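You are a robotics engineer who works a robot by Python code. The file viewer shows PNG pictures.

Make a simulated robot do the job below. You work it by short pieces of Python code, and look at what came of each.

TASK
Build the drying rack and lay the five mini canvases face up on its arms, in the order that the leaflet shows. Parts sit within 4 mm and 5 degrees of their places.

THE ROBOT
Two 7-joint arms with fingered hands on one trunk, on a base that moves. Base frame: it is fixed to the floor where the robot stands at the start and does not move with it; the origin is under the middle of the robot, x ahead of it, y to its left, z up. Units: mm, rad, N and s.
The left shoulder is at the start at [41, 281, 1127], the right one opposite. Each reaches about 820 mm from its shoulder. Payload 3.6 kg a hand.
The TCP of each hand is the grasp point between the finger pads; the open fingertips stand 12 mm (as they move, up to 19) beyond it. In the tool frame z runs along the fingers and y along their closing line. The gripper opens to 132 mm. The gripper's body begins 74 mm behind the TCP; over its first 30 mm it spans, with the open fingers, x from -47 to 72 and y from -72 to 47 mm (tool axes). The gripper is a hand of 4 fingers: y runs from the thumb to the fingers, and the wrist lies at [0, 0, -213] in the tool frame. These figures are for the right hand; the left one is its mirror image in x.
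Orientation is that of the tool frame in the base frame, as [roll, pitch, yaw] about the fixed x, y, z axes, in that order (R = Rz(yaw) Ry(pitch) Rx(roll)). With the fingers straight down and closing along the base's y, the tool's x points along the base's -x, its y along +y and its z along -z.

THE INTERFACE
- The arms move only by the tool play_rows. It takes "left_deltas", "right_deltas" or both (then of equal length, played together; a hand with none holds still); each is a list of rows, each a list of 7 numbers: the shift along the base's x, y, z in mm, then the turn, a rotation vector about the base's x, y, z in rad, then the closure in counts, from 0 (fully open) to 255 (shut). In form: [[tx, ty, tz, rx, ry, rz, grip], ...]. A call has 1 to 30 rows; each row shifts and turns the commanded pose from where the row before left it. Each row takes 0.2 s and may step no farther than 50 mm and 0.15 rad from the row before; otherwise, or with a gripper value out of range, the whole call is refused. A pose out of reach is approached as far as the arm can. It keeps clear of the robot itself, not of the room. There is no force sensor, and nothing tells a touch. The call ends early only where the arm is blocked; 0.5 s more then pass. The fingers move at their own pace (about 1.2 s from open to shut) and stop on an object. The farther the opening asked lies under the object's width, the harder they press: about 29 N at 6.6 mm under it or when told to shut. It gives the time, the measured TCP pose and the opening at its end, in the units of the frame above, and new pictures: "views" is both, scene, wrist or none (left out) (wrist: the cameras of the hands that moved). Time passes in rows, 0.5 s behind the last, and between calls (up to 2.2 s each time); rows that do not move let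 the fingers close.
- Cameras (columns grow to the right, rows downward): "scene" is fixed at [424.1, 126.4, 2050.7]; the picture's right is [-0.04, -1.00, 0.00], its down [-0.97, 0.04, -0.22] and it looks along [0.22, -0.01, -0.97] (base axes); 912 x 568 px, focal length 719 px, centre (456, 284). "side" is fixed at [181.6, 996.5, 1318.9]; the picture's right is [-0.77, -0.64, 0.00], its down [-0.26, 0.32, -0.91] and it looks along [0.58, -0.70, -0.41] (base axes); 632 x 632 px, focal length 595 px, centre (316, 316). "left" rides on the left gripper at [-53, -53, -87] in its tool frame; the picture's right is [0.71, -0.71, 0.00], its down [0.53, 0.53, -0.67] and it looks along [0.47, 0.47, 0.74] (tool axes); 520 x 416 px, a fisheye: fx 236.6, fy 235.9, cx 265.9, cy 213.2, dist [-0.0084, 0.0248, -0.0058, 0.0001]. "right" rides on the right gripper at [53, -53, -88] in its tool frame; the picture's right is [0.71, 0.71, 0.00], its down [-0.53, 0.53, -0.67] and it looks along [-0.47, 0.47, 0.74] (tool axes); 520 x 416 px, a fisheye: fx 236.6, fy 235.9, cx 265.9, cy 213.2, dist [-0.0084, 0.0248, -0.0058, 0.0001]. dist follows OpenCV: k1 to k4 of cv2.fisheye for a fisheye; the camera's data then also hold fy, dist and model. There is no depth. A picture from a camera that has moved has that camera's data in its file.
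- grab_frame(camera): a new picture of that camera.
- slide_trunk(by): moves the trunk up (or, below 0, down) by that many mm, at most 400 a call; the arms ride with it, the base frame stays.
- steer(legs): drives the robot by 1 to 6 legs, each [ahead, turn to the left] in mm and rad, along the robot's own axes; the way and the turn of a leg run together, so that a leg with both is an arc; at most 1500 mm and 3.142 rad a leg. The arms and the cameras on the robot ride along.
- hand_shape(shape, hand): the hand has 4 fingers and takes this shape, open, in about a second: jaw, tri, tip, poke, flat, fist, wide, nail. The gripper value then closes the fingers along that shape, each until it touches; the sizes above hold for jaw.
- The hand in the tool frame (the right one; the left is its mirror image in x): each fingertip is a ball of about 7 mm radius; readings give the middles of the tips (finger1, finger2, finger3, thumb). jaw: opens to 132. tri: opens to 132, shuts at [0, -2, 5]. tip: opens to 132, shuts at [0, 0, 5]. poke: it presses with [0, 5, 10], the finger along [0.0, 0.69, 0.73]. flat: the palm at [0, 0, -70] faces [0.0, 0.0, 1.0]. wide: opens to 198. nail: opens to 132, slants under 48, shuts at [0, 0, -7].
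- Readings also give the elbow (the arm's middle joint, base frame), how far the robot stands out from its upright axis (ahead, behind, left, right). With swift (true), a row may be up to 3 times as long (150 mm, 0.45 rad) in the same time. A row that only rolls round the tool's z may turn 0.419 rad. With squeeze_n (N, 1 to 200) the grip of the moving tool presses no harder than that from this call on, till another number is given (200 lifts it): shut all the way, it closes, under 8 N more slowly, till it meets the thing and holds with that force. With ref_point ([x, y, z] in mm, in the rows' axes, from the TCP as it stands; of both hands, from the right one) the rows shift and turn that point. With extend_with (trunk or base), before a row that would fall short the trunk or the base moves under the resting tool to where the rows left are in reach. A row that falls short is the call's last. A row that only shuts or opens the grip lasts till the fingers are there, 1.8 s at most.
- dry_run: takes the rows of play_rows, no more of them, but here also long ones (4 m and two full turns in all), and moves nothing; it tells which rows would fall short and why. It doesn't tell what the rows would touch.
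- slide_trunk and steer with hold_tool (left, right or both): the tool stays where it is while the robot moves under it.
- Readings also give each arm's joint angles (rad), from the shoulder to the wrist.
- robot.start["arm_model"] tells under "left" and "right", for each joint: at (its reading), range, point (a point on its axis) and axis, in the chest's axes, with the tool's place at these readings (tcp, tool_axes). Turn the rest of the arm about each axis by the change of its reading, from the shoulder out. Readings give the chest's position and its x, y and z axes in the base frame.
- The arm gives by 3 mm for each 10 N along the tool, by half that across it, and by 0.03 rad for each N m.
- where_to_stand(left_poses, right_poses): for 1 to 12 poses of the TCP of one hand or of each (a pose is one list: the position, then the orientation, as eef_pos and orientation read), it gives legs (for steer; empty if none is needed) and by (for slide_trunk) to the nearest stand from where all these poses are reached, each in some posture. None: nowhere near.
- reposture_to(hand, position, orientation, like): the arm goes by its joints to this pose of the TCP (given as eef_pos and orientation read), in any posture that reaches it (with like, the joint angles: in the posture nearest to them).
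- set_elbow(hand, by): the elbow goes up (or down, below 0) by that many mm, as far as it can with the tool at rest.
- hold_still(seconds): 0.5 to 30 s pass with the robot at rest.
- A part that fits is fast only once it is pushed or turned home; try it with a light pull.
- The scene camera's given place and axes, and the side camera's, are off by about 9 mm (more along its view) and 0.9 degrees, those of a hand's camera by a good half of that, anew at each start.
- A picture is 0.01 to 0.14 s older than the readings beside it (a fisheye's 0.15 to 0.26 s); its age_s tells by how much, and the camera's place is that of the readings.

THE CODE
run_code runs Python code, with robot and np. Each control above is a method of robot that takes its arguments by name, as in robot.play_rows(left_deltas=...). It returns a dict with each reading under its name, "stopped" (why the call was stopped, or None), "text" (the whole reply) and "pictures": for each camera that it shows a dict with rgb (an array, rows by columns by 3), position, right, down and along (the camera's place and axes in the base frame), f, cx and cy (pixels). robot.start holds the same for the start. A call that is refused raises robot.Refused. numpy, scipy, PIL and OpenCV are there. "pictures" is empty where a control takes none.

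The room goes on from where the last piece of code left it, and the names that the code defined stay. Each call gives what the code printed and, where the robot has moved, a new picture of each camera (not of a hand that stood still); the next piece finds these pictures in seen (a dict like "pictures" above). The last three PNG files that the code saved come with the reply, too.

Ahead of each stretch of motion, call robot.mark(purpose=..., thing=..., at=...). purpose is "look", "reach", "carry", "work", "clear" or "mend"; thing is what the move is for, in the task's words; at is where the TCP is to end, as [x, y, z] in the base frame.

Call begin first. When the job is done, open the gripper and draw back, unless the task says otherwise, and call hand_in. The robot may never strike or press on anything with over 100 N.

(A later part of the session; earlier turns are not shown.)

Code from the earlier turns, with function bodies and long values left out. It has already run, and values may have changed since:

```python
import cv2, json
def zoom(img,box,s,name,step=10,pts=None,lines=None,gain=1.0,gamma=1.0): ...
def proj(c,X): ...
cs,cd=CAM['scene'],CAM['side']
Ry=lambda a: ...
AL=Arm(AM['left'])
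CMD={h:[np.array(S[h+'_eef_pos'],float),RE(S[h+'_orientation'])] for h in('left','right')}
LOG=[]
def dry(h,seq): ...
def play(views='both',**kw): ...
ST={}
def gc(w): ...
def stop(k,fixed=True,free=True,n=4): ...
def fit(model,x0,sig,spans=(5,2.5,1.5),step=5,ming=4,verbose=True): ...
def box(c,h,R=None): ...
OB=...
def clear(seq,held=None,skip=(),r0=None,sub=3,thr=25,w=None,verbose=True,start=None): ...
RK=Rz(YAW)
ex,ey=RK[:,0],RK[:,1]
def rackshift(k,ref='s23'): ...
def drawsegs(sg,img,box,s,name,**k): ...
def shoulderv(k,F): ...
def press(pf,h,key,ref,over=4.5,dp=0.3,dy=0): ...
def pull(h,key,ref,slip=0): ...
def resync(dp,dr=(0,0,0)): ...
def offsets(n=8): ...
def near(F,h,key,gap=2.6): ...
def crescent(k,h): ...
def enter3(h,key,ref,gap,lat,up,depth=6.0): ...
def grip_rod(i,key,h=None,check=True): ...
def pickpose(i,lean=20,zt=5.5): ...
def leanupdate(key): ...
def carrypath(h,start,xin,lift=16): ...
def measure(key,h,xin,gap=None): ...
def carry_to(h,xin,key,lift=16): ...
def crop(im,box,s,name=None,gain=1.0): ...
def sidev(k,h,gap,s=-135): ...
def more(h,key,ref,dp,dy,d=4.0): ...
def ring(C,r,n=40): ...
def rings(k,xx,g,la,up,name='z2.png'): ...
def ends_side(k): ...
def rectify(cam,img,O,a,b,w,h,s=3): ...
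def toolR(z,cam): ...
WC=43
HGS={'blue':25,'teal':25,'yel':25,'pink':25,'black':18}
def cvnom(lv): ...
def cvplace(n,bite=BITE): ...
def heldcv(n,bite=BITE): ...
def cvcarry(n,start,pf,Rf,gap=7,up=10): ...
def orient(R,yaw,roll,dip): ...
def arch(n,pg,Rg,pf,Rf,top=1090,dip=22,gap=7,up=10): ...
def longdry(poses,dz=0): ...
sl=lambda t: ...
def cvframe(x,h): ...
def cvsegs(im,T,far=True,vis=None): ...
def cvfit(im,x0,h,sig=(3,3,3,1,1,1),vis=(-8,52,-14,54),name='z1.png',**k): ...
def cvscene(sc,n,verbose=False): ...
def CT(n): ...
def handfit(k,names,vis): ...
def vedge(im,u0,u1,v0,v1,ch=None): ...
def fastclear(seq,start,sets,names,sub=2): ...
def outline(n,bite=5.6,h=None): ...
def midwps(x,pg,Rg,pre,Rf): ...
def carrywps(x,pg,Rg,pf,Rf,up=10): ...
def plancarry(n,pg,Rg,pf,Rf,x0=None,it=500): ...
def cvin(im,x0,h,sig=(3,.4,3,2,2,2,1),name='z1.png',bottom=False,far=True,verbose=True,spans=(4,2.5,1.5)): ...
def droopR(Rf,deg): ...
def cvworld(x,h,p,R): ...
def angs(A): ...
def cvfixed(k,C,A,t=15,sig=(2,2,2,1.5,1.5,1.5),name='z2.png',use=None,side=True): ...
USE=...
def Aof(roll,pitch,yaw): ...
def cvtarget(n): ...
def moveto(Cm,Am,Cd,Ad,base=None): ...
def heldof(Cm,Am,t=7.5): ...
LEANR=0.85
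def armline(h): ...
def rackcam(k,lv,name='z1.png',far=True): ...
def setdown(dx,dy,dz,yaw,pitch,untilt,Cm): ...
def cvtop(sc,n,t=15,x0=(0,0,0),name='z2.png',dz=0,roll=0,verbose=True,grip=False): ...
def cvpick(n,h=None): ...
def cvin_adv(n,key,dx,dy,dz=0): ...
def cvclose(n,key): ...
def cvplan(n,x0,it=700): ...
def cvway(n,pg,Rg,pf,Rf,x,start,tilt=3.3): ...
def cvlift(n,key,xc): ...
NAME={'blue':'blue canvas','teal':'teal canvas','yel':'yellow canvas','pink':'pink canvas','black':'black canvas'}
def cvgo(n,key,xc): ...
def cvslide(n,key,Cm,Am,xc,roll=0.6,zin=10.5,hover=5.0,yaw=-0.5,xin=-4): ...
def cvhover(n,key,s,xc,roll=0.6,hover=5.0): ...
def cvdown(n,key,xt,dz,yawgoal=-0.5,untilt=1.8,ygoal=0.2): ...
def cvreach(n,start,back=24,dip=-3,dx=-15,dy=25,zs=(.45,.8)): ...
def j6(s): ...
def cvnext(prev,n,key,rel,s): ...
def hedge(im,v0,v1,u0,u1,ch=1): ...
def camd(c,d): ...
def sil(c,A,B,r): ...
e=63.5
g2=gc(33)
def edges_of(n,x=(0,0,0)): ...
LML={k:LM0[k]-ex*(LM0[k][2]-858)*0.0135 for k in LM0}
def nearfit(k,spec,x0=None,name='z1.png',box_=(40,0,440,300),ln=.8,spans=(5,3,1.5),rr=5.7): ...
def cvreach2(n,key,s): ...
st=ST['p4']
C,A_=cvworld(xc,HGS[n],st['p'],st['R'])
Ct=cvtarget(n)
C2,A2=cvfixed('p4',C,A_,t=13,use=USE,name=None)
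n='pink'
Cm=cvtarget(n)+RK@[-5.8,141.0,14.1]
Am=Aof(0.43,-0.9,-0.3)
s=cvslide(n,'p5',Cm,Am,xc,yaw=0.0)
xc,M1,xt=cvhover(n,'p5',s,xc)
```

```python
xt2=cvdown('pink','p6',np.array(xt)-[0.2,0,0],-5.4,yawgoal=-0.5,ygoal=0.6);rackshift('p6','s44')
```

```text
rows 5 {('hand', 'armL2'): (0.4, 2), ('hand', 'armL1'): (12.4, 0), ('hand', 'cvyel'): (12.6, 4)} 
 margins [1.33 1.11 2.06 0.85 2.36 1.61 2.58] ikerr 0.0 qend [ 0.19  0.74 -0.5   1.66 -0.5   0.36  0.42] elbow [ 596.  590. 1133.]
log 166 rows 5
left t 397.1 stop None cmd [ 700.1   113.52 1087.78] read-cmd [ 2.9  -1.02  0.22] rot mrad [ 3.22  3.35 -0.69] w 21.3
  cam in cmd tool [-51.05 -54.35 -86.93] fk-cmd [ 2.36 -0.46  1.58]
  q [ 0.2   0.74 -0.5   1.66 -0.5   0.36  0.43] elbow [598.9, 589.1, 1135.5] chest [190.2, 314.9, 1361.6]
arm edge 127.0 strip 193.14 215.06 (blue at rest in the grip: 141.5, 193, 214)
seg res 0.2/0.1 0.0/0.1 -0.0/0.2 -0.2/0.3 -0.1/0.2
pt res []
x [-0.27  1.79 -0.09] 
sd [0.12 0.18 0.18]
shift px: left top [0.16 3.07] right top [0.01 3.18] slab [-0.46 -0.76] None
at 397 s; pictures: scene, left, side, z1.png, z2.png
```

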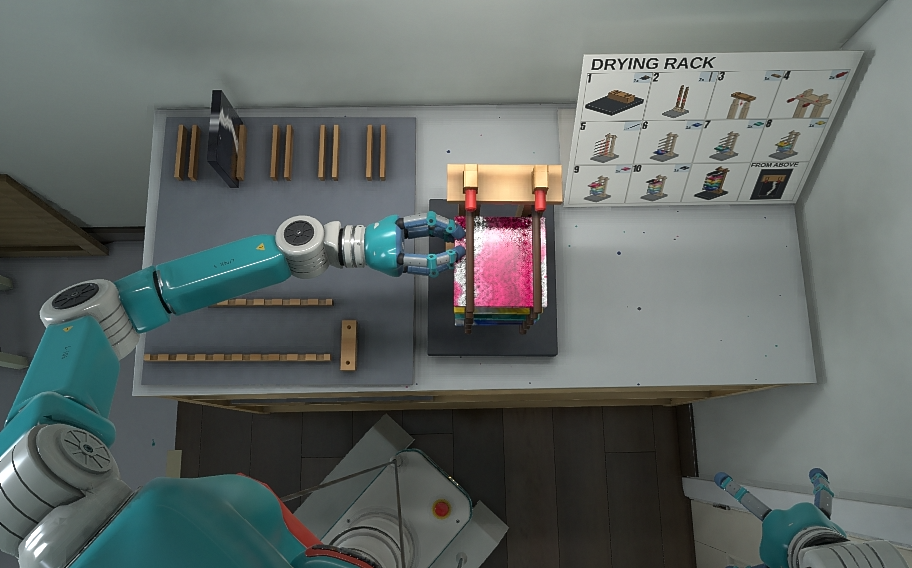

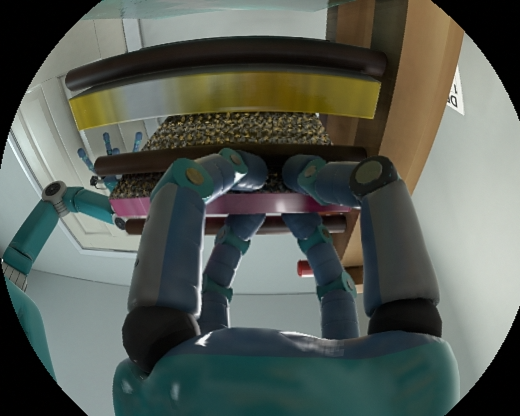

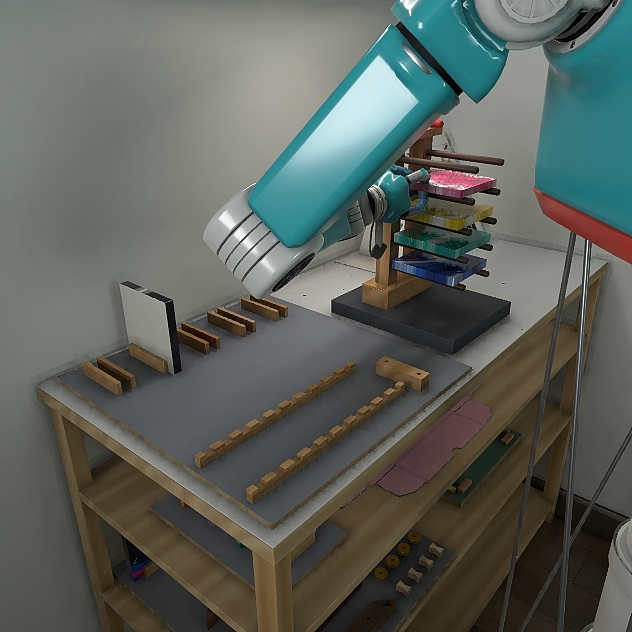

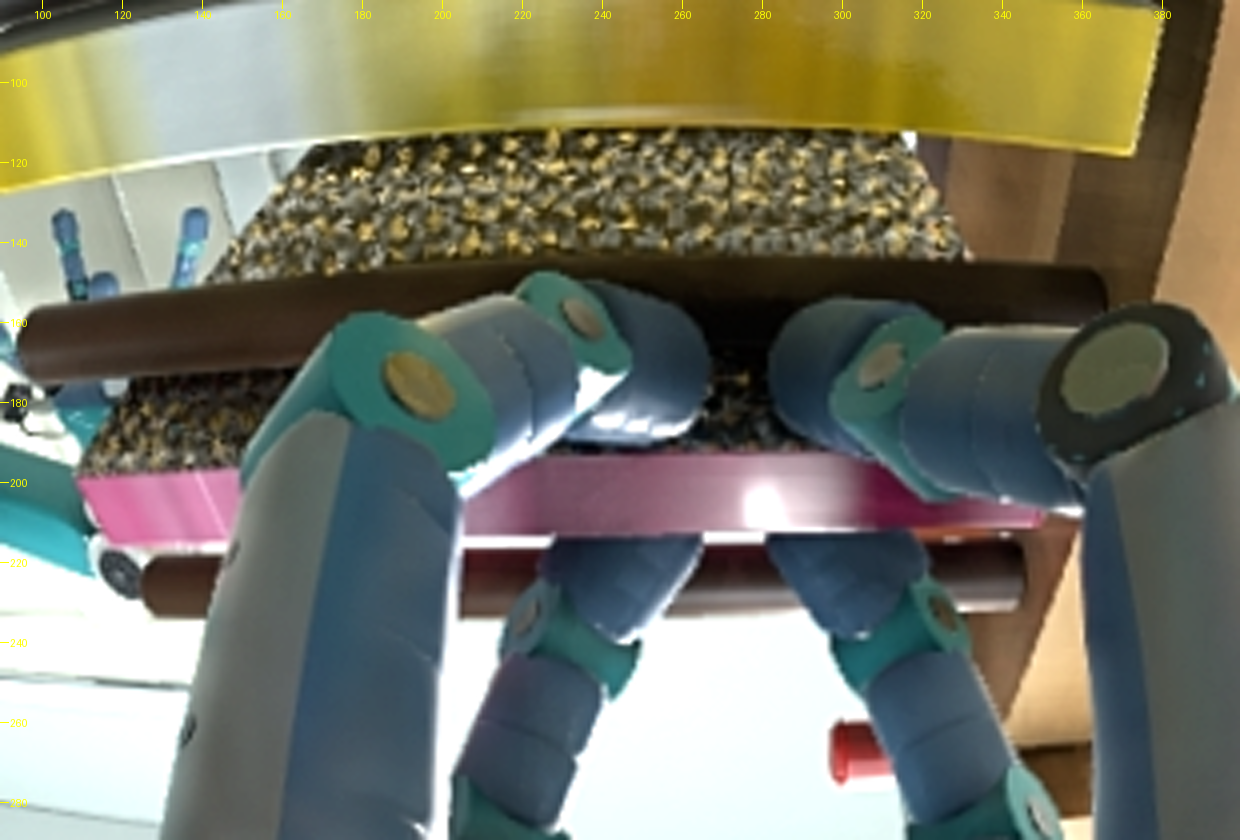

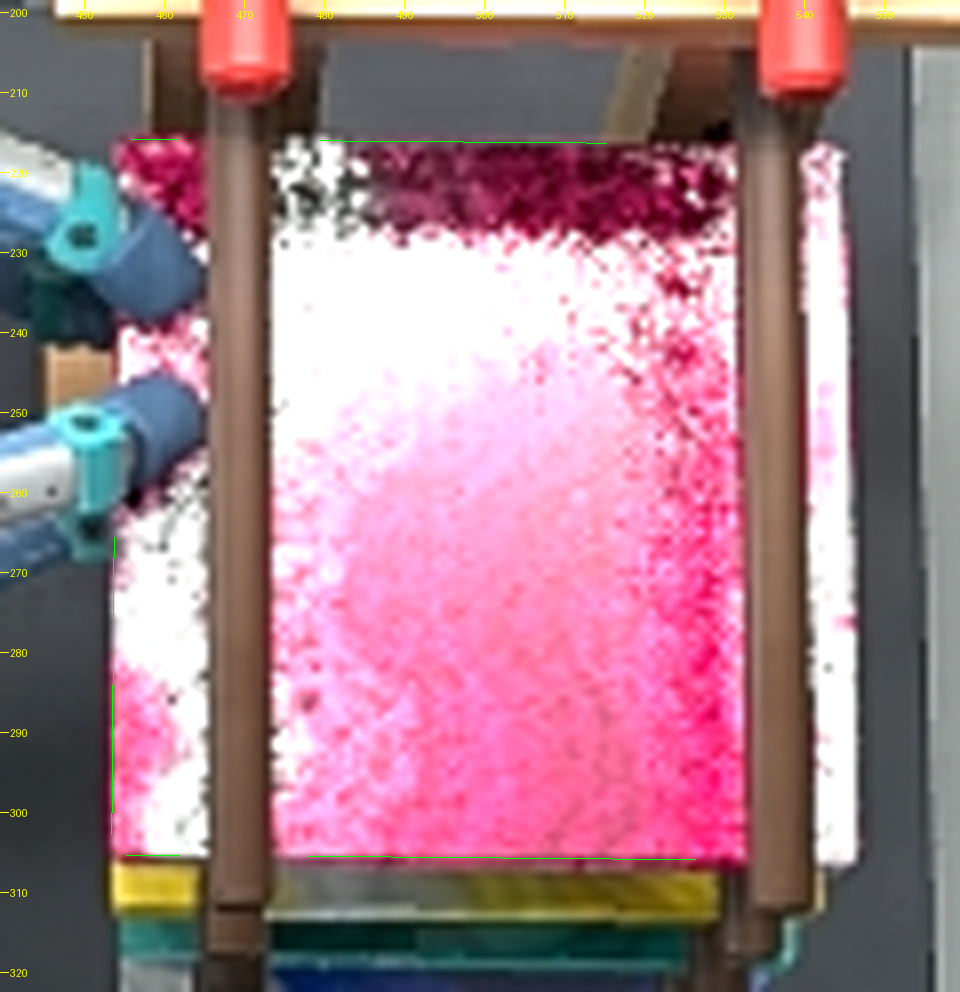

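```python
OB['cvpink']=box(cvtarget('pink')+1.5*ey,[63.5,63.5,7.5],Aof(0,-.85,0))
p0,R0=CMD['left'][0].copy(),CMD['left'][1].copy()
robot.mark(purpose='clear',thing=NAME['pink'],at=list(map(float,p0+22*ey)))
r=play(left=[(p0,R0,gc(WC))]);c,im=stop('p7',n=14,free=False);print(np.array(r['left_fingertips'])@R0.T@RK)
rackshift('p7','s44')
def cvtop2(sc,n,x0=(0,1,0),grip=False,name='z2.png',back=True):
    Ct=cvtarget(n);EX=RK@Ry(-.8)@[1.,0,0]
    def mm(x):
        Q=Aof(0,-LEANR,x[2]);O=Ct+RK@[x[0],x[1],0];T=lambda a,b:O+Q@np.array([a,b,7.5]);S_=lambda a,b:(cs,sc,T(*a),T(*b),.2)
        sg=[S_((-e,30),(-e,-36)),S_((-e,61),(-e,52)),S_((-12 if grip else 58 if back else 40,e),(-60,e)),S_((-12 if grip else 58 if back else 40,-e),(-60,-e))]
        if back: sg+=[S_((e,28),(e,-22))]
        return sg,[]
    x=fit(mm,x0,[3,3,2],spans=(3,2,1.2),step=2,ming=2)
    if name: u,v=proj(cs,Ct).astype(int);drawsegs(mm(x)[0],sc,(u-60,v-62,u+60,v+62),8,name,gain=1.0)
    return x
def armsy(sc,lv='1'):
    EX=RK@Ry(-.8)@[1.,0,0]
    def mm(x):
        sg=[]
        for i,s_ in enumerate('LR'):
            O=LML[s_+lv];A_=O-30*EX+x[2*i]*ey;B_=O-135*EX+x[2*i+1]*ey
            sg+=[(cs,sc,*q,.2) for q in sil(cs,A_,B_,x[4])]
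        return sg,[]
    return fit(mm,[0,0,0,0,5.8],[2,2,2,2,.5],spans=(2,1.2),step=2,ming=2)
x=cvtop2(ST['p7']['sc'],'pink',grip=True);armsy(ST['p7']['sc'])
```

```text
log 167 rows 1
left t 398.6 stop None cmd [ 700.1   113.52 1087.78] read-cmd [ 3.4  -1.12  0.02] rot mrad [ 3.22  5.35 -0.69] w 42.6
  cam in cmd tool [-50.85 -54.71 -86.84] fk-cmd [ 2.41 -0.79  1.65]
  q [ 0.2   0.74 -0.5   1.66 -0.5   0.36  0.43] elbow [599.6, 586.0, 1134.8] chest [190.2, 315.0, 1361.6]
[[-20.74  -6.94 -20.86]
 [-19.84  -4.89  19.5 ]
 [ 19.25  -4.41  20.11]
 [ 20.53  -6.3  -19.3 ]]
shift px: left top [-0.2   3.38] right top [0.38 3.63] slab [-0.47 -0.76] None
seg res -0.1/0.0 -0.1/0.0 -0.4/0.4 0.1/0.1 0.1/0.1
pt res []
x [-1.31  1.57  0.38] 
sd [0.1  0.16 0.17]
seg res 0.0/0.2 -0.0/0.2 -0.1/0.2 0.1/0.1
pt res []
x [-0.87 -1.24 -0.28 -0.34  5.85] 
sd [0.21 0.19 0.2  0.19 0.07]
at 399 s; pictures: scene, left, side, z2.png
```

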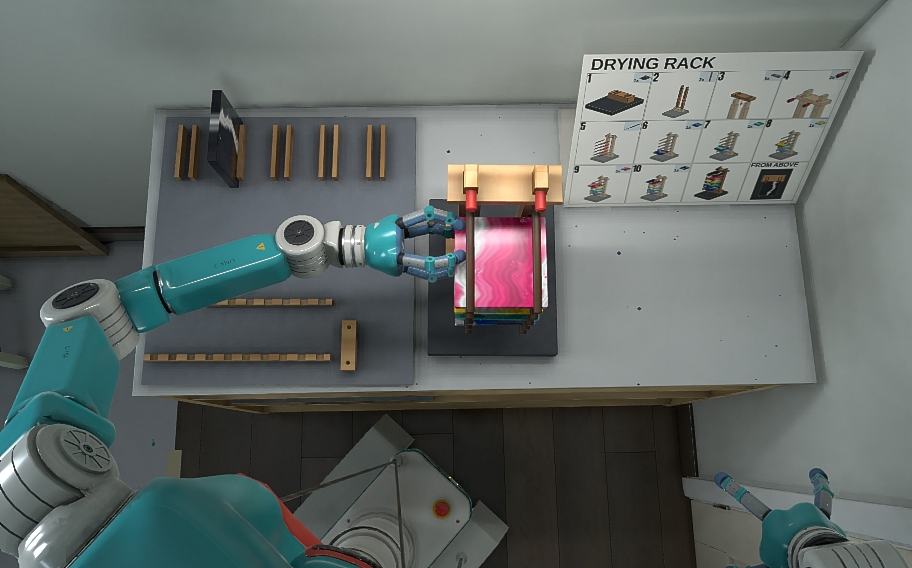

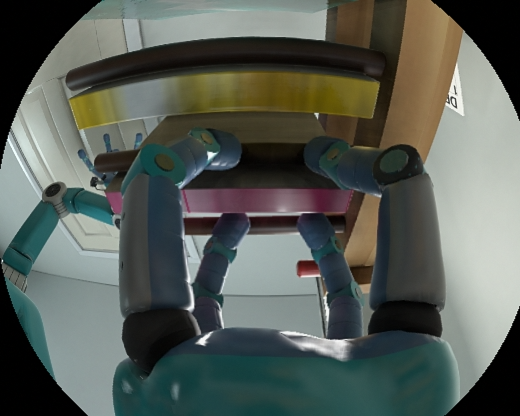

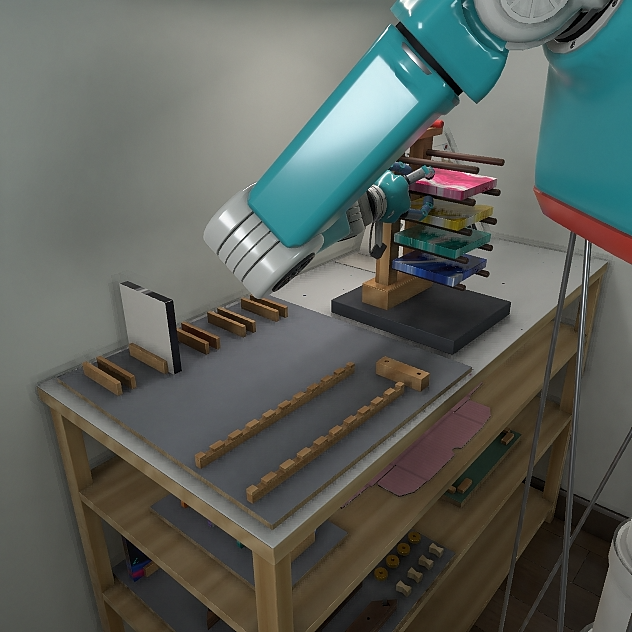

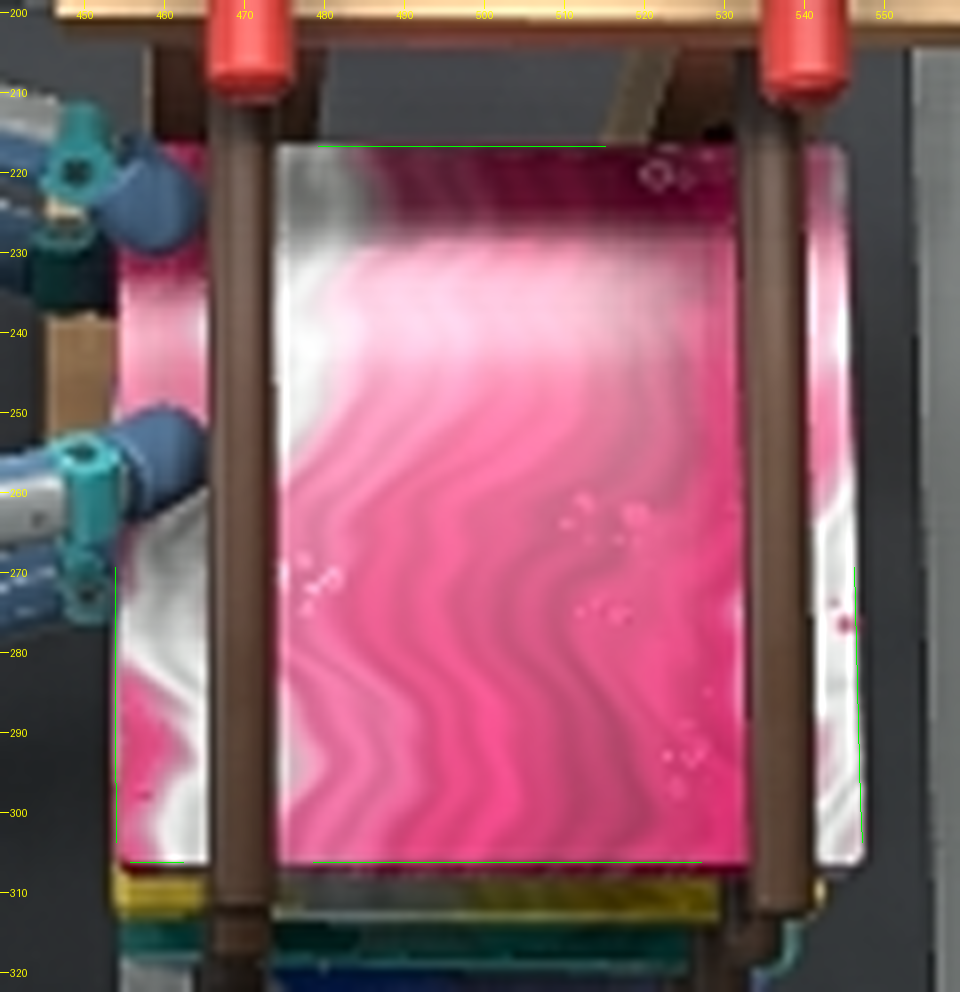

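```python
armsy(ST['p0']['sc'])
p0,R0=CMD['left'][0].copy(),CMD['left'][1].copy()
pt=p0+3.0*ey;pa=pt+[0,0,3.4];pb=pa+1.5*ex-2.0*ey
s2=[(pt,R0,gc(WC)),(pt,R0,g2),(pt+[0,0,2],R0,g2),(pa,R0,g2),(pa,R0,g2),(pa+.6*(pb-pa),R0,g2),(pb,R0,g2),(pb,R0,g2)]
clear(s2[2:],w=33,thr=14,start=s2[1])
robot.mark(purpose='mend',thing=NAME['pink'],at=list(map(float,pb)))
r=play(left=s2);c,im=stop('p8',n=14,free=False);print(np.array(r['left_fingertips'])@R0.T@RK)
rackshift('p8','s44');x=cvtop2(ST['p8']['sc'],'pink',grip=True,x0=(0,.5,0));armsy(ST['p8']['sc'])
```

```text
seg res -0.2/0.2 0.2/0.2 0.2/0.2 -0.2/0.6
pt res []
x [ 0.1   0.07 -1.62 -0.75  5.93] 
sd [0.21 0.22 0.21 0.27 0.08]
rows 6 {('hand', 'armL2'): (1.2, 4), ('hand', 'armL1'): (10.0, 5), ('hand', 'cvyel'): (10.4, 0), ('hand', 'cvpink'): (-1.2, 1)} 
 margins [1.33 1.15 2.06 0.84 2.37 1.64 2.57] ikerr 0.0 qend [ 0.19  0.75 -0.5   1.67 -0.49  0.36  0.43] elbow [ 598.  591. 1135.]
log 168 rows 8
left t 400.6 stop None cmd [ 701.63  114.46 1091.18] read-cmd [ 2.77 -1.66 -0.48] rot mrad [ 3.22  3.35 -0.69] w 33.0
  cam in cmd tool [-50.89 -55.69 -86.23] fk-cmd [ 3.42 -1.01  2.32]
  q [ 0.2   0.76 -0.5   1.66 -0.49  0.36  0.44] elbow [597.8, 590.1, 1134.7] chest [190.2, 314.9, 1361.6]
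[[-15.33  -5.34 -16.28]
 [-16.96  -5.21  16.59]
 [ 15.49  -4.25  16.64]
 [ 17.05  -4.78 -15.72]]
shift px: left top [0.25 3.12] right top [0.1  3.41] slab [-0.47 -0.78] None
seg res -0.1/0.1 0.0/0.1 -0.1/0.2 0.2/0.1 -0.0/0.2
pt res []
x [-0.37  0.19 -0.97] 
sd [0.1  0.15 0.17]
seg res 0.2/0.3 -0.1/0.1 -0.2/0.3 0.1/0.1
pt res []
x [-0.44 -0.77 -0.16 -0.17  5.76] 
sd [0.21 0.2  0.21 0.2  0.07]
at 401 s; pictures: scene, left, side, z2.png
```

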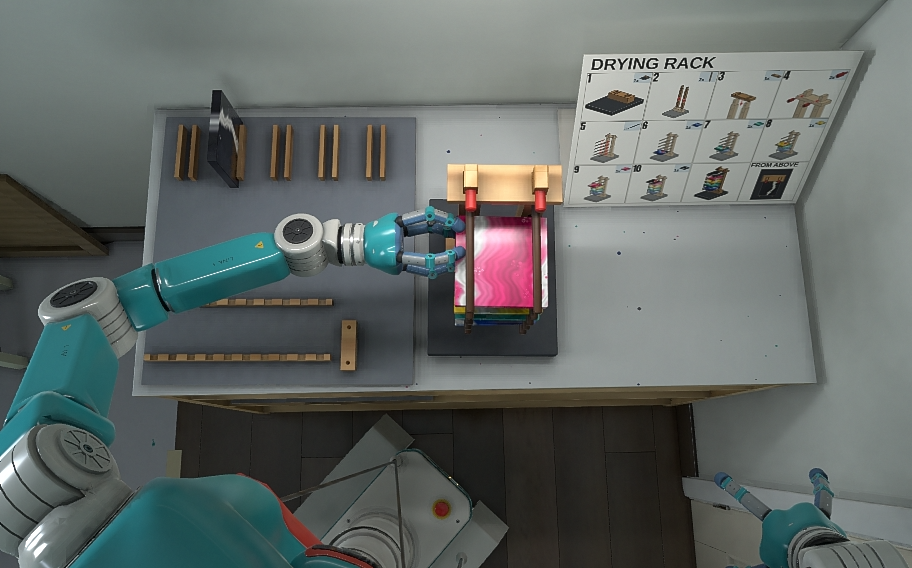

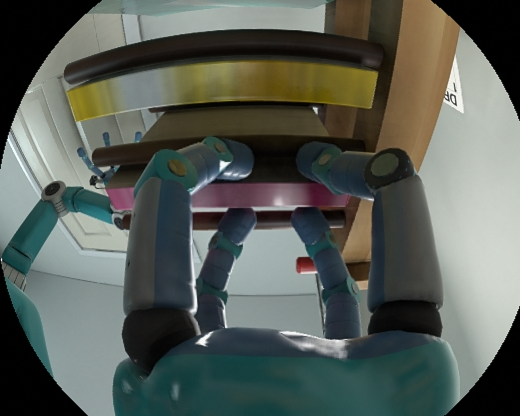

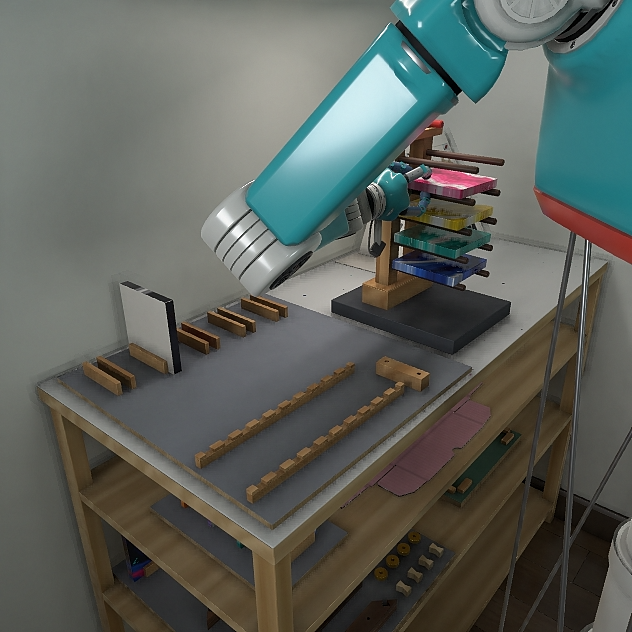

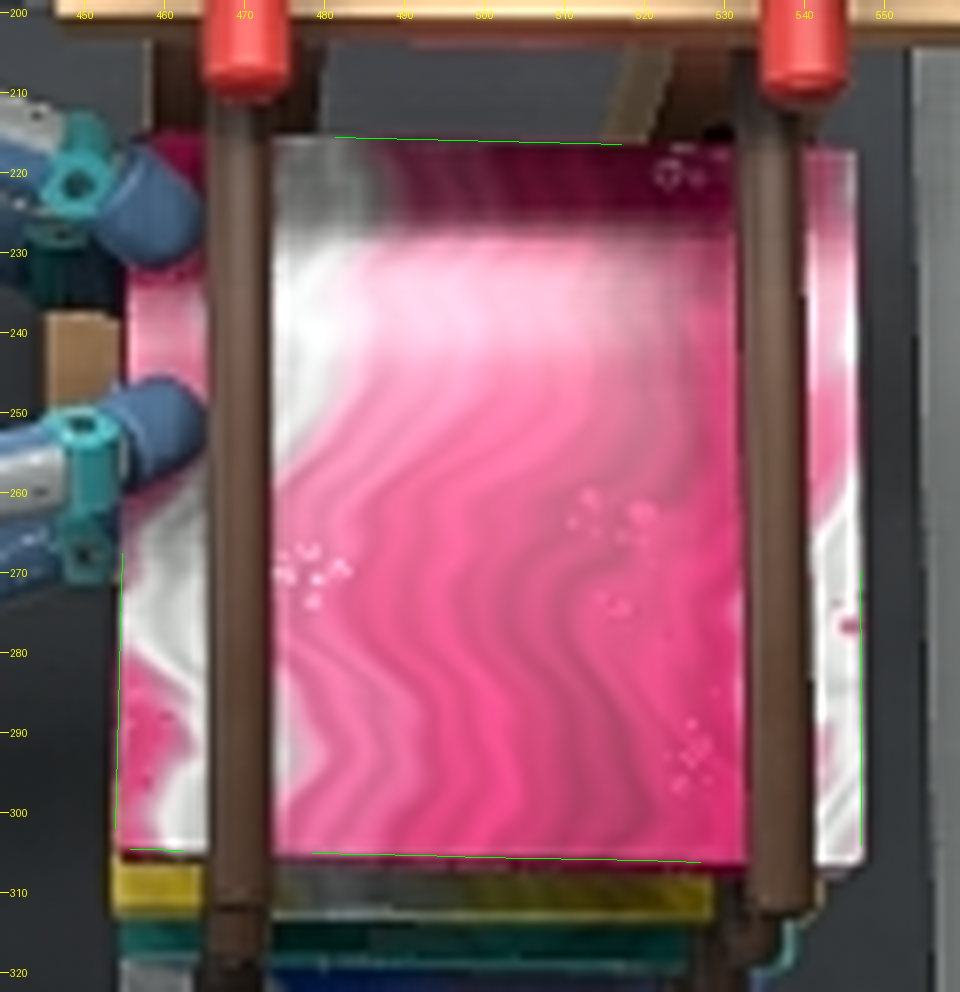

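```python
OB['cvpink']=box(cvtarget('pink')-.4*ex+.3*ey,[63.5,63.5,7.5],Aof(0,-.85,-1))
p0,R0=CMD['left'][0].copy(),CMD['left'][1].copy()
rel=[(p0-.3*ey+[0,0,-2],R0,g2),(p0-.3*ey+[0,0,-3.6],R0,g2),(p0+1.0*ey+[0,0,-3.6],R0,gc(WC))]
for dip in (12,18,24):
    s=cvreach('black',rel[-1],dip=dip,dy=25)
    f=clear(s,start=rel[-1],thr=30);j6(rel+s)
```

```text
rows 20 {('hand', 'cap'): (29.1, 0), ('hand', 'postL'): (18.0, 0), ('hand', 'armL3'): (28.2, 0), ('hand', 'armL2'): (6.1, 0), ('hand', 'armL1'): (12.5, 0), ('hand', 'cvyel'): (6.8, 0), ('hand', 'cvpink'): (5.3, 0), ('arm', 'railN'): (15.7, 17), ('arm', 'table'): (16.7, 19), ('arm', 'railF'): (1.6, 19), ('hand', 'railF'): (11.6, 19), ('hand', 'railN'): (25.7, 17), ('hand', 'black'): (16.1, 19), ('hand', 'table'): (26.7, 19)} 
 margins [0.74 0.82 2.08 0.64 1.06 1.25 2.58] ikerr 0.0 qend [-0.23  0.43 -0.06  1.23 -1.78 -0.76  0.08] elbow [ 456.  631. 1081.]
  J6 max 0.42 largest step 0.19 end [-0.23  0.41 -0.02  1.23 -1.83 -0.73  0.09]
  J6 max 0.42 largest step 0.20 end [-0.23  0.43 -0.06  1.23 -1.79 -0.75  0.08]
  J6 max 0.42 largest step 0.21 end [-0.23  0.47 -0.12  1.23 -1.72 -0.8   0.07]
rows 20 {('hand', 'cap'): (29.1, 0), ('hand', 'postL'): (18.0, 0), ('hand', 'armL3'): (28.2, 0), ('hand', 'armL2'): (6.1, 0), ('hand', 'armL1'): (12.5, 0), ('hand', 'cvyel'): (6.8, 0), ('hand', 'cvpink'): (5.3, 0), ('arm', 'table'): (16.7, 19), ('arm', 'railF'): (1.6, 19), ('arm', 'railN'): (15.7, 17), ('hand', 'railF'): (11.6, 19), ('hand', 'railN'): (25.7, 17), ('hand', 'black'): (16.1, 19), ('hand', 'table'): (26.7, 19)} 
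 margins [0.81 1.06 2.08 0.58 1.42 0.98 2.58] ikerr 0.0 qend [-0.17  0.66 -0.43  1.24 -1.43 -1.01  0.07] elbow [ 505.  657. 1110.]
  J6 max 0.42 largest step 0.15 end [-0.18  0.65 -0.41  1.24 -1.45 -1.    0.06]
  J6 max 0.42 largest step 0.15 end [-0.18  0.66 -0.42  1.24 -1.44 -1.01  0.07]
  J6 max 0.42 largest step 0.15 end [-0.17  0.67 -0.45  1.24 -1.42 -1.02  0.07]
rows 20 {('hand', 'cap'): (29.1, 0), ('hand', 'postL'): (18.0, 0), ('hand', 'armL3'): (28.3, 0), ('hand', 'armL2'): (6.1, 0), ('hand', 'armL1'): (12.5, 0), ('hand', 'cvyel'): (6.9, 0), ('hand', 'cvpink'): (5.3, 0), ('arm', 'table'): (16.7, 19), ('arm', 'railF'): (1.6, 19), ('arm', 'railN'): (15.8, 17), ('hand', 'railF'): (11.6, 19), ('hand', 'railN'): (25.8, 17), ('hand', 'black'): (16.1, 19), ('hand', 'table'): (26.7, 19)} 
 margins [0.91 1.15 1.89 0.51 1.61 0.81 2.58] ikerr 0.0 qend [-0.1   0.79 -0.67  1.24 -1.25 -1.16  0.11] elbow [ 539.  660. 1129.]
  J6 max 0.42 largest step 0.17 end [-0.1   0.79 -0.68  1.24 -1.24 -1.16  0.11]
  J6 max 0.42 largest step 0.17 end [-0.1   0.79 -0.67  1.24 -1.25 -1.16  0.11]
  J6 max 0.42 largest step 0.17 end [-0.1   0.78 -0.67  1.24 -1.25 -1.16  0.1 ]
at 401 s; pictures: none, as the robot has not moved
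```

```python
print(OB['railF'],OB['railN'])
for li,k,uv in((161,'p1',(271,290)),(151,'y4',(208,239)),(165,'p5',(298,232))):
    r=LOG[li]['r'];q=np.array(r['left_joint angles']);pc=np.array(r['chest position']);Rc=np.array(r['chest axes']).T
    p,R,P_,A_=AL.fk(q);ax=Rc@A_[5];w=ST[k]['p']-213*ST[k]['R'][:,2]
    if ax[2]<0:ax=-ax
    d=np.arange(0,90,1.);E=np.linalg.norm(proj(cs,w+d[:,None]*ax)-uv,axis=1);print(k,w.round(),ax.round(2),d[E.argmin()],E.min().round(1),proj(cs,w))
    if k=='p1':
        u,v=proj(cs,w).astype(int);a=zoom(ST[k]['sc'],(u-70,v-60,u+60,v+60),6,'z1.png',pts=[proj(cs,w+t*ax) for t in(-50,0,50)])
r=LOG[150]['r'];w=ST['y3']['p']-213*ST['y3']['R'][:,2]
u,v=proj(cd,w).astype(int);zoom(ST['y3']['sd'],(u-70,v-60,u+80,v+60),6,'z2.png',pts=[proj(cd,w+[0,0,t]) for t in(-50,0,50)])
w=ST['y4']['p']-213*ST['y4']['R'][:,2]
u,v=proj(cd,w).astype(int);zoom(ST['y4']['sd'],(u-70,v-60,u+80,v+60),6,'z3.png',pts=[proj(cd,w+[0,0,t]) for t in(-50,0,50)])
```

```text
('b', array([682.31, 480.63, 836.7 ]), array([  6. , 158. ,   9.3]), array([[ 1.  ,  0.03,  0.  ],
       [-0.03,  1.  , -0.  ],
       [-0.  ,  0.  ,  1.  ]])) ('b', array([588.86, 483.65, 836.7 ]), array([  6. , 158. ,   9.3]), array([[ 1.  ,  0.03,  0.  ],
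       [-0.03,  1.  , -0.  ],
       [-0.  ,  0.  ,  1.  ]]))
p1 [678. 427. 917.] [-0.02 -0.62  0.78] 37.0 0.4 [261.31 294.03]
y4 [ 706.  465. 1040.] [0.65 0.03 0.76] 34.0 0.3 [213.67 258.59]
p5 [ 705.  326. 1082.] [0.35 0.05 0.93] 37.0 1.3 [303.03 248.42]
at 401 s; pictures: z1.png, z2.png, z3.png
```

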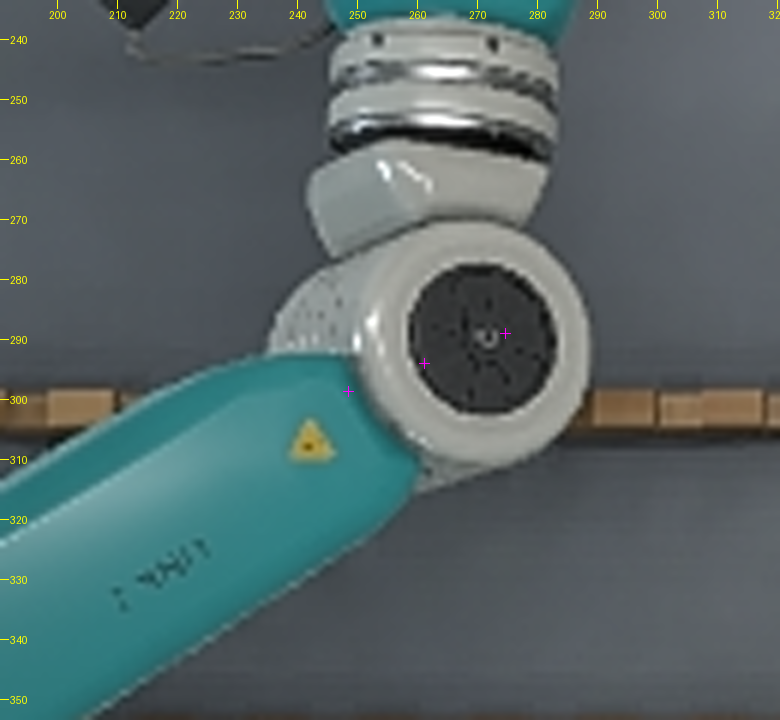

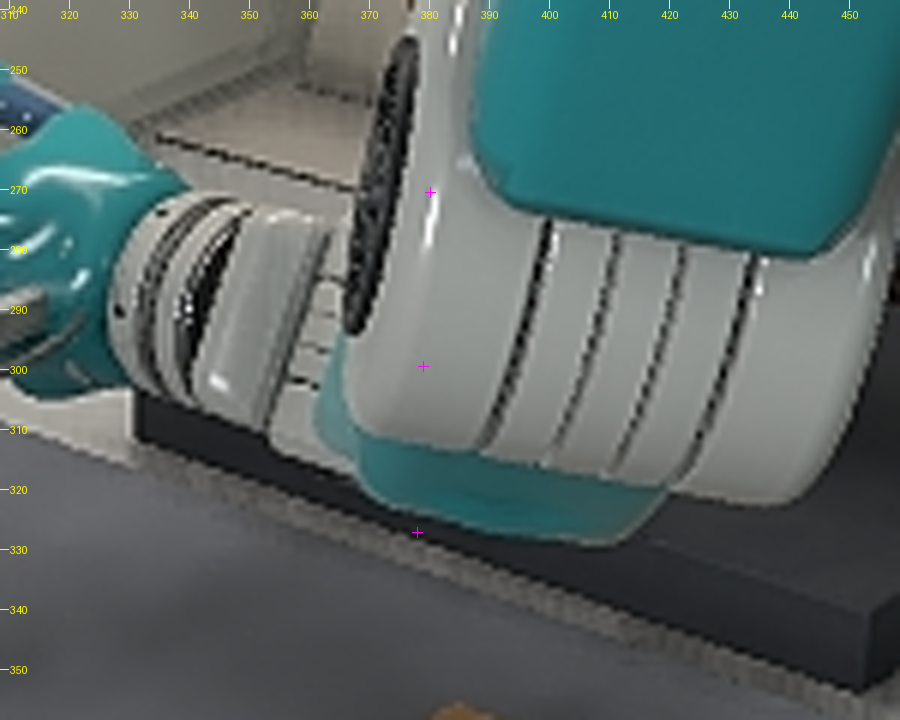

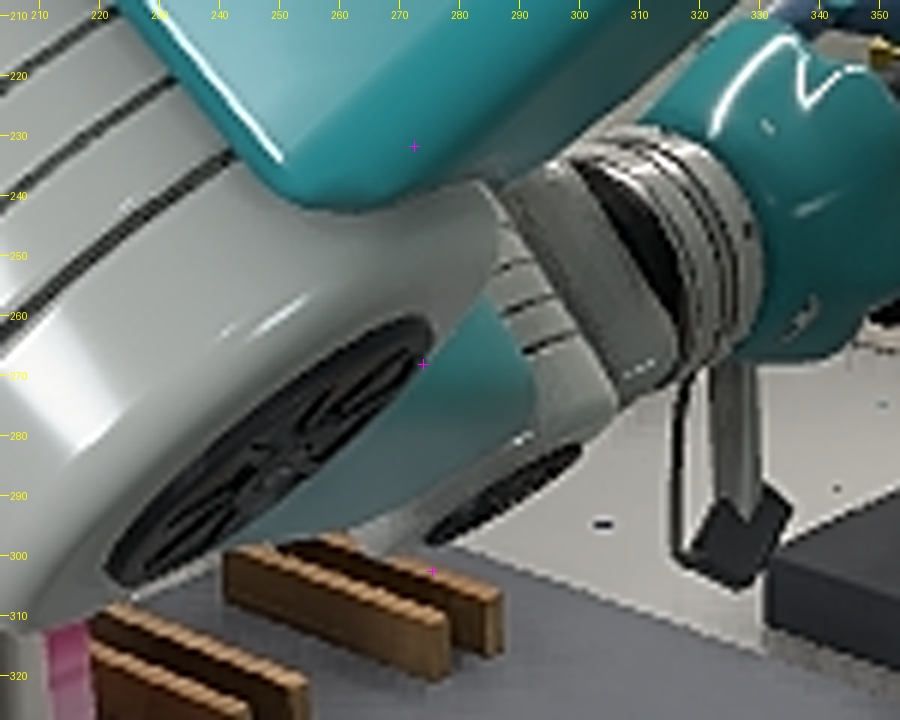

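```python
s=cvreach('black',rel[-1],dip=17,dy=25);print(dry('left',rel+s))
robot.mark(purpose='clear',thing=NAME['pink'],at=list(map(float,s[2][0])))
r=play(left=rel);c,im=stop('p9',n=14,free=False);rackshift('p9','s44')
x=cvtop2(ST['p9']['sc'],'pink',grip=True,x0=(0,.5,-1));armsy(ST['p9']['sc'])
```

```text
every row is in reach
log 169 rows 3
left t 401.7 stop None cmd [ 701.67  115.46 1087.58] read-cmd [ 2.53 -0.86  1.12] rot mrad [3.22 5.35 1.31] w 42.4
  cam in cmd tool [-51.68 -55.12 -87.32] fk-cmd [ 2.93 -0.49  2.19]
  q [ 0.19  0.75 -0.5   1.66 -0.49  0.37  0.43] elbow [598.6, 591.5, 1134.1] chest [190.2, 315.0, 1361.6]
shift px: left top [0.2  3.12] right top [0.1  3.36] slab [-0.47 -0.78] None
seg res 0.1/0.1 -0.1/0.1 -0.1/0.2 0.0/0.1 -0.1/0.2
pt res []
x [-0.5   0.77 -0.54] 
sd [0.1  0.15 0.18]
seg res 0.2/0.3 -0.1/0.1 -0.1/0.2 0.1/0.1
pt res []
x [-0.43 -0.76 -0.08 -0.18  5.76] 
sd [0.2  0.2  0.21 0.2  0.07]
at 402 s; pictures: scene, left, side, z2.png
```

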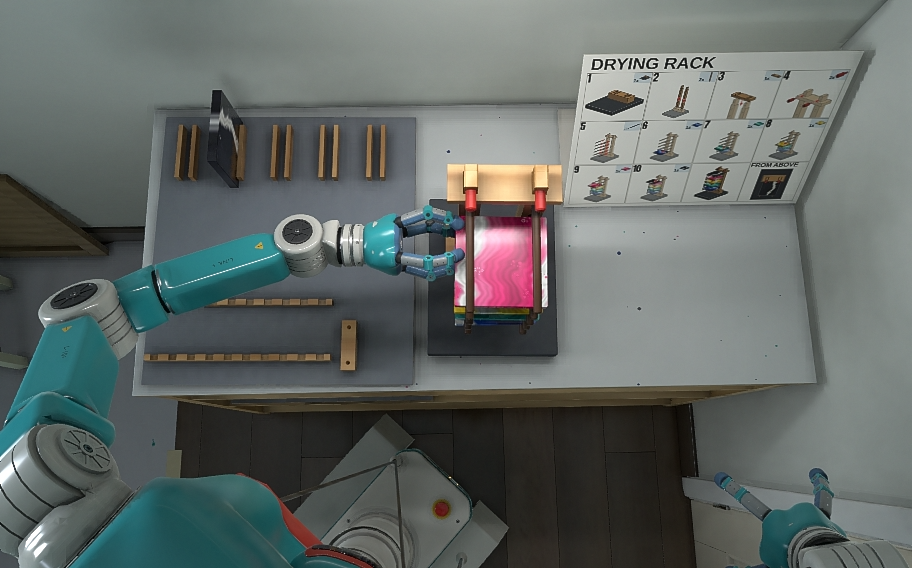

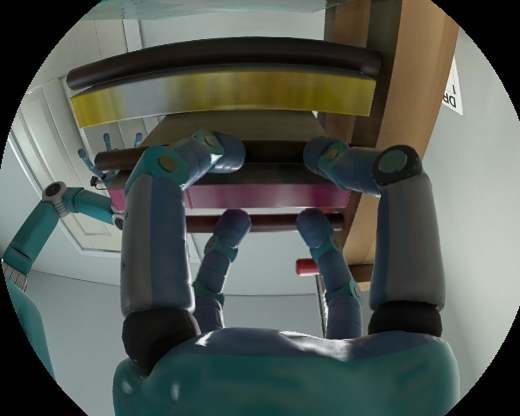

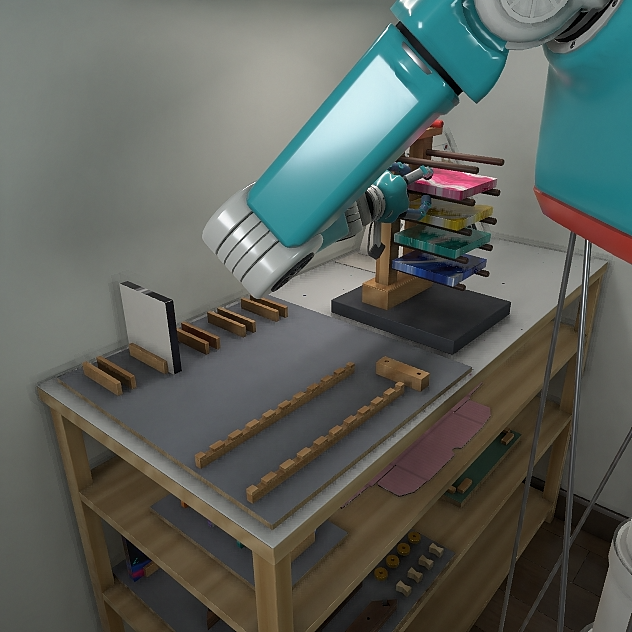

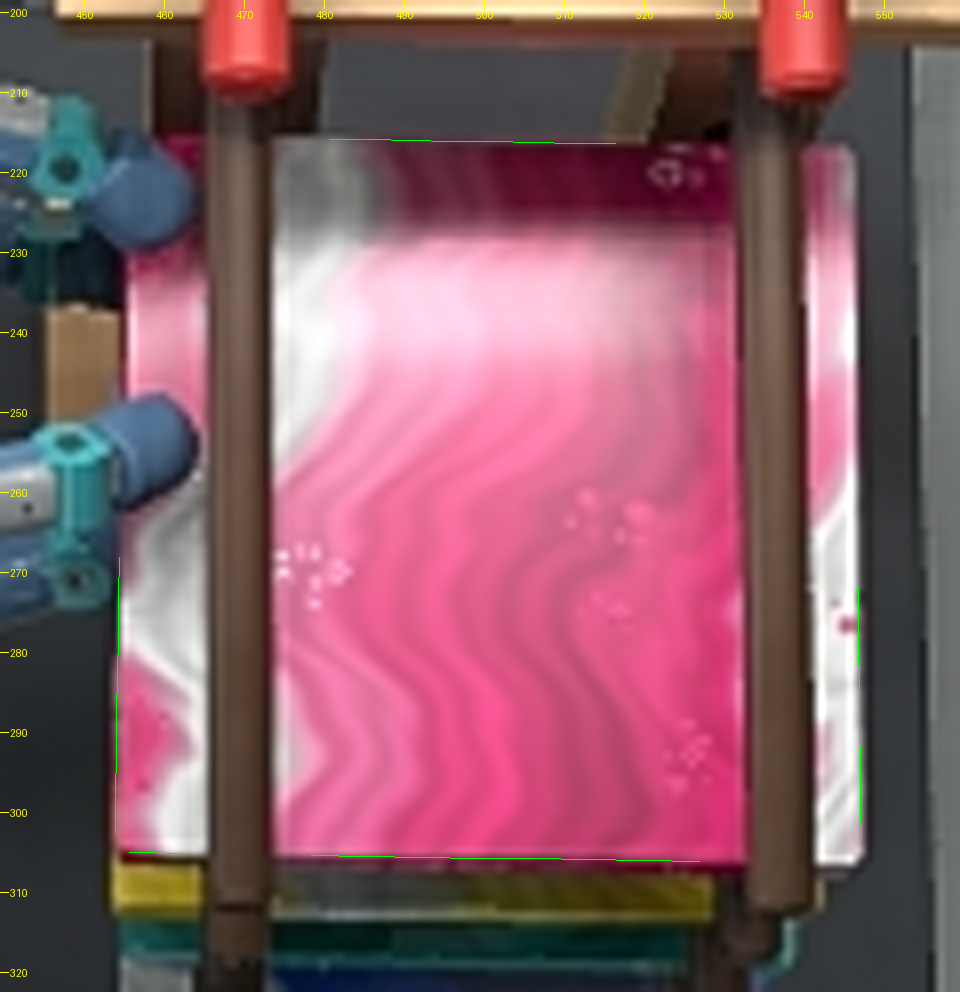

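```python
x=cvreach2('black','k0',s)
print('pink',cvtop2(ST['k0']['sc'],'pink',x0=(0,.5,-.5)))
```

```text
log 170 rows 22
left t 406.2 stop None cmd [869.17 505.2  909.15] read-cmd [ 2.53 -1.6  -0.45] rot mrad [2.45 1.47 3.33] w 42.7
  cam in cmd tool [-53.03 -52.25 -84.46] fk-cmd [ 2.79 -0.01  1.48]
  q [-0.18  0.65 -0.39  1.24 -1.45 -0.99  0.05] elbow [499.1, 655.8, 1107.9] chest [190.0, 315.3, 1361.5]
shift px: left top [0.21 3.12] right top [0.1  3.29] slab [-0.66 -0.43] None
edge by arm [22.42  1.18  0.45] [22.7  -0.01  0.  ]
seg res -0.1/0.1 0.1/0.1 0.0/0.1 0.0/0.1
pt res []
x [24.84 -1.36  2.97  0.55  0.18 -0.11] 
sd [0.74 0.47 0.94 0.15 0.48 0.35]
seg res 0.1/0.1 -0.2/0.1 -0.3/0.5 0.2/0.1 -0.1/0.1
pt res []
x [-0.56  0.96 -0.79] 
sd [0.1  0.12 0.14]
pink [-0.56  0.96 -0.79]
at 406 s; pictures: scene, left, side, z1.png, z2.png
```

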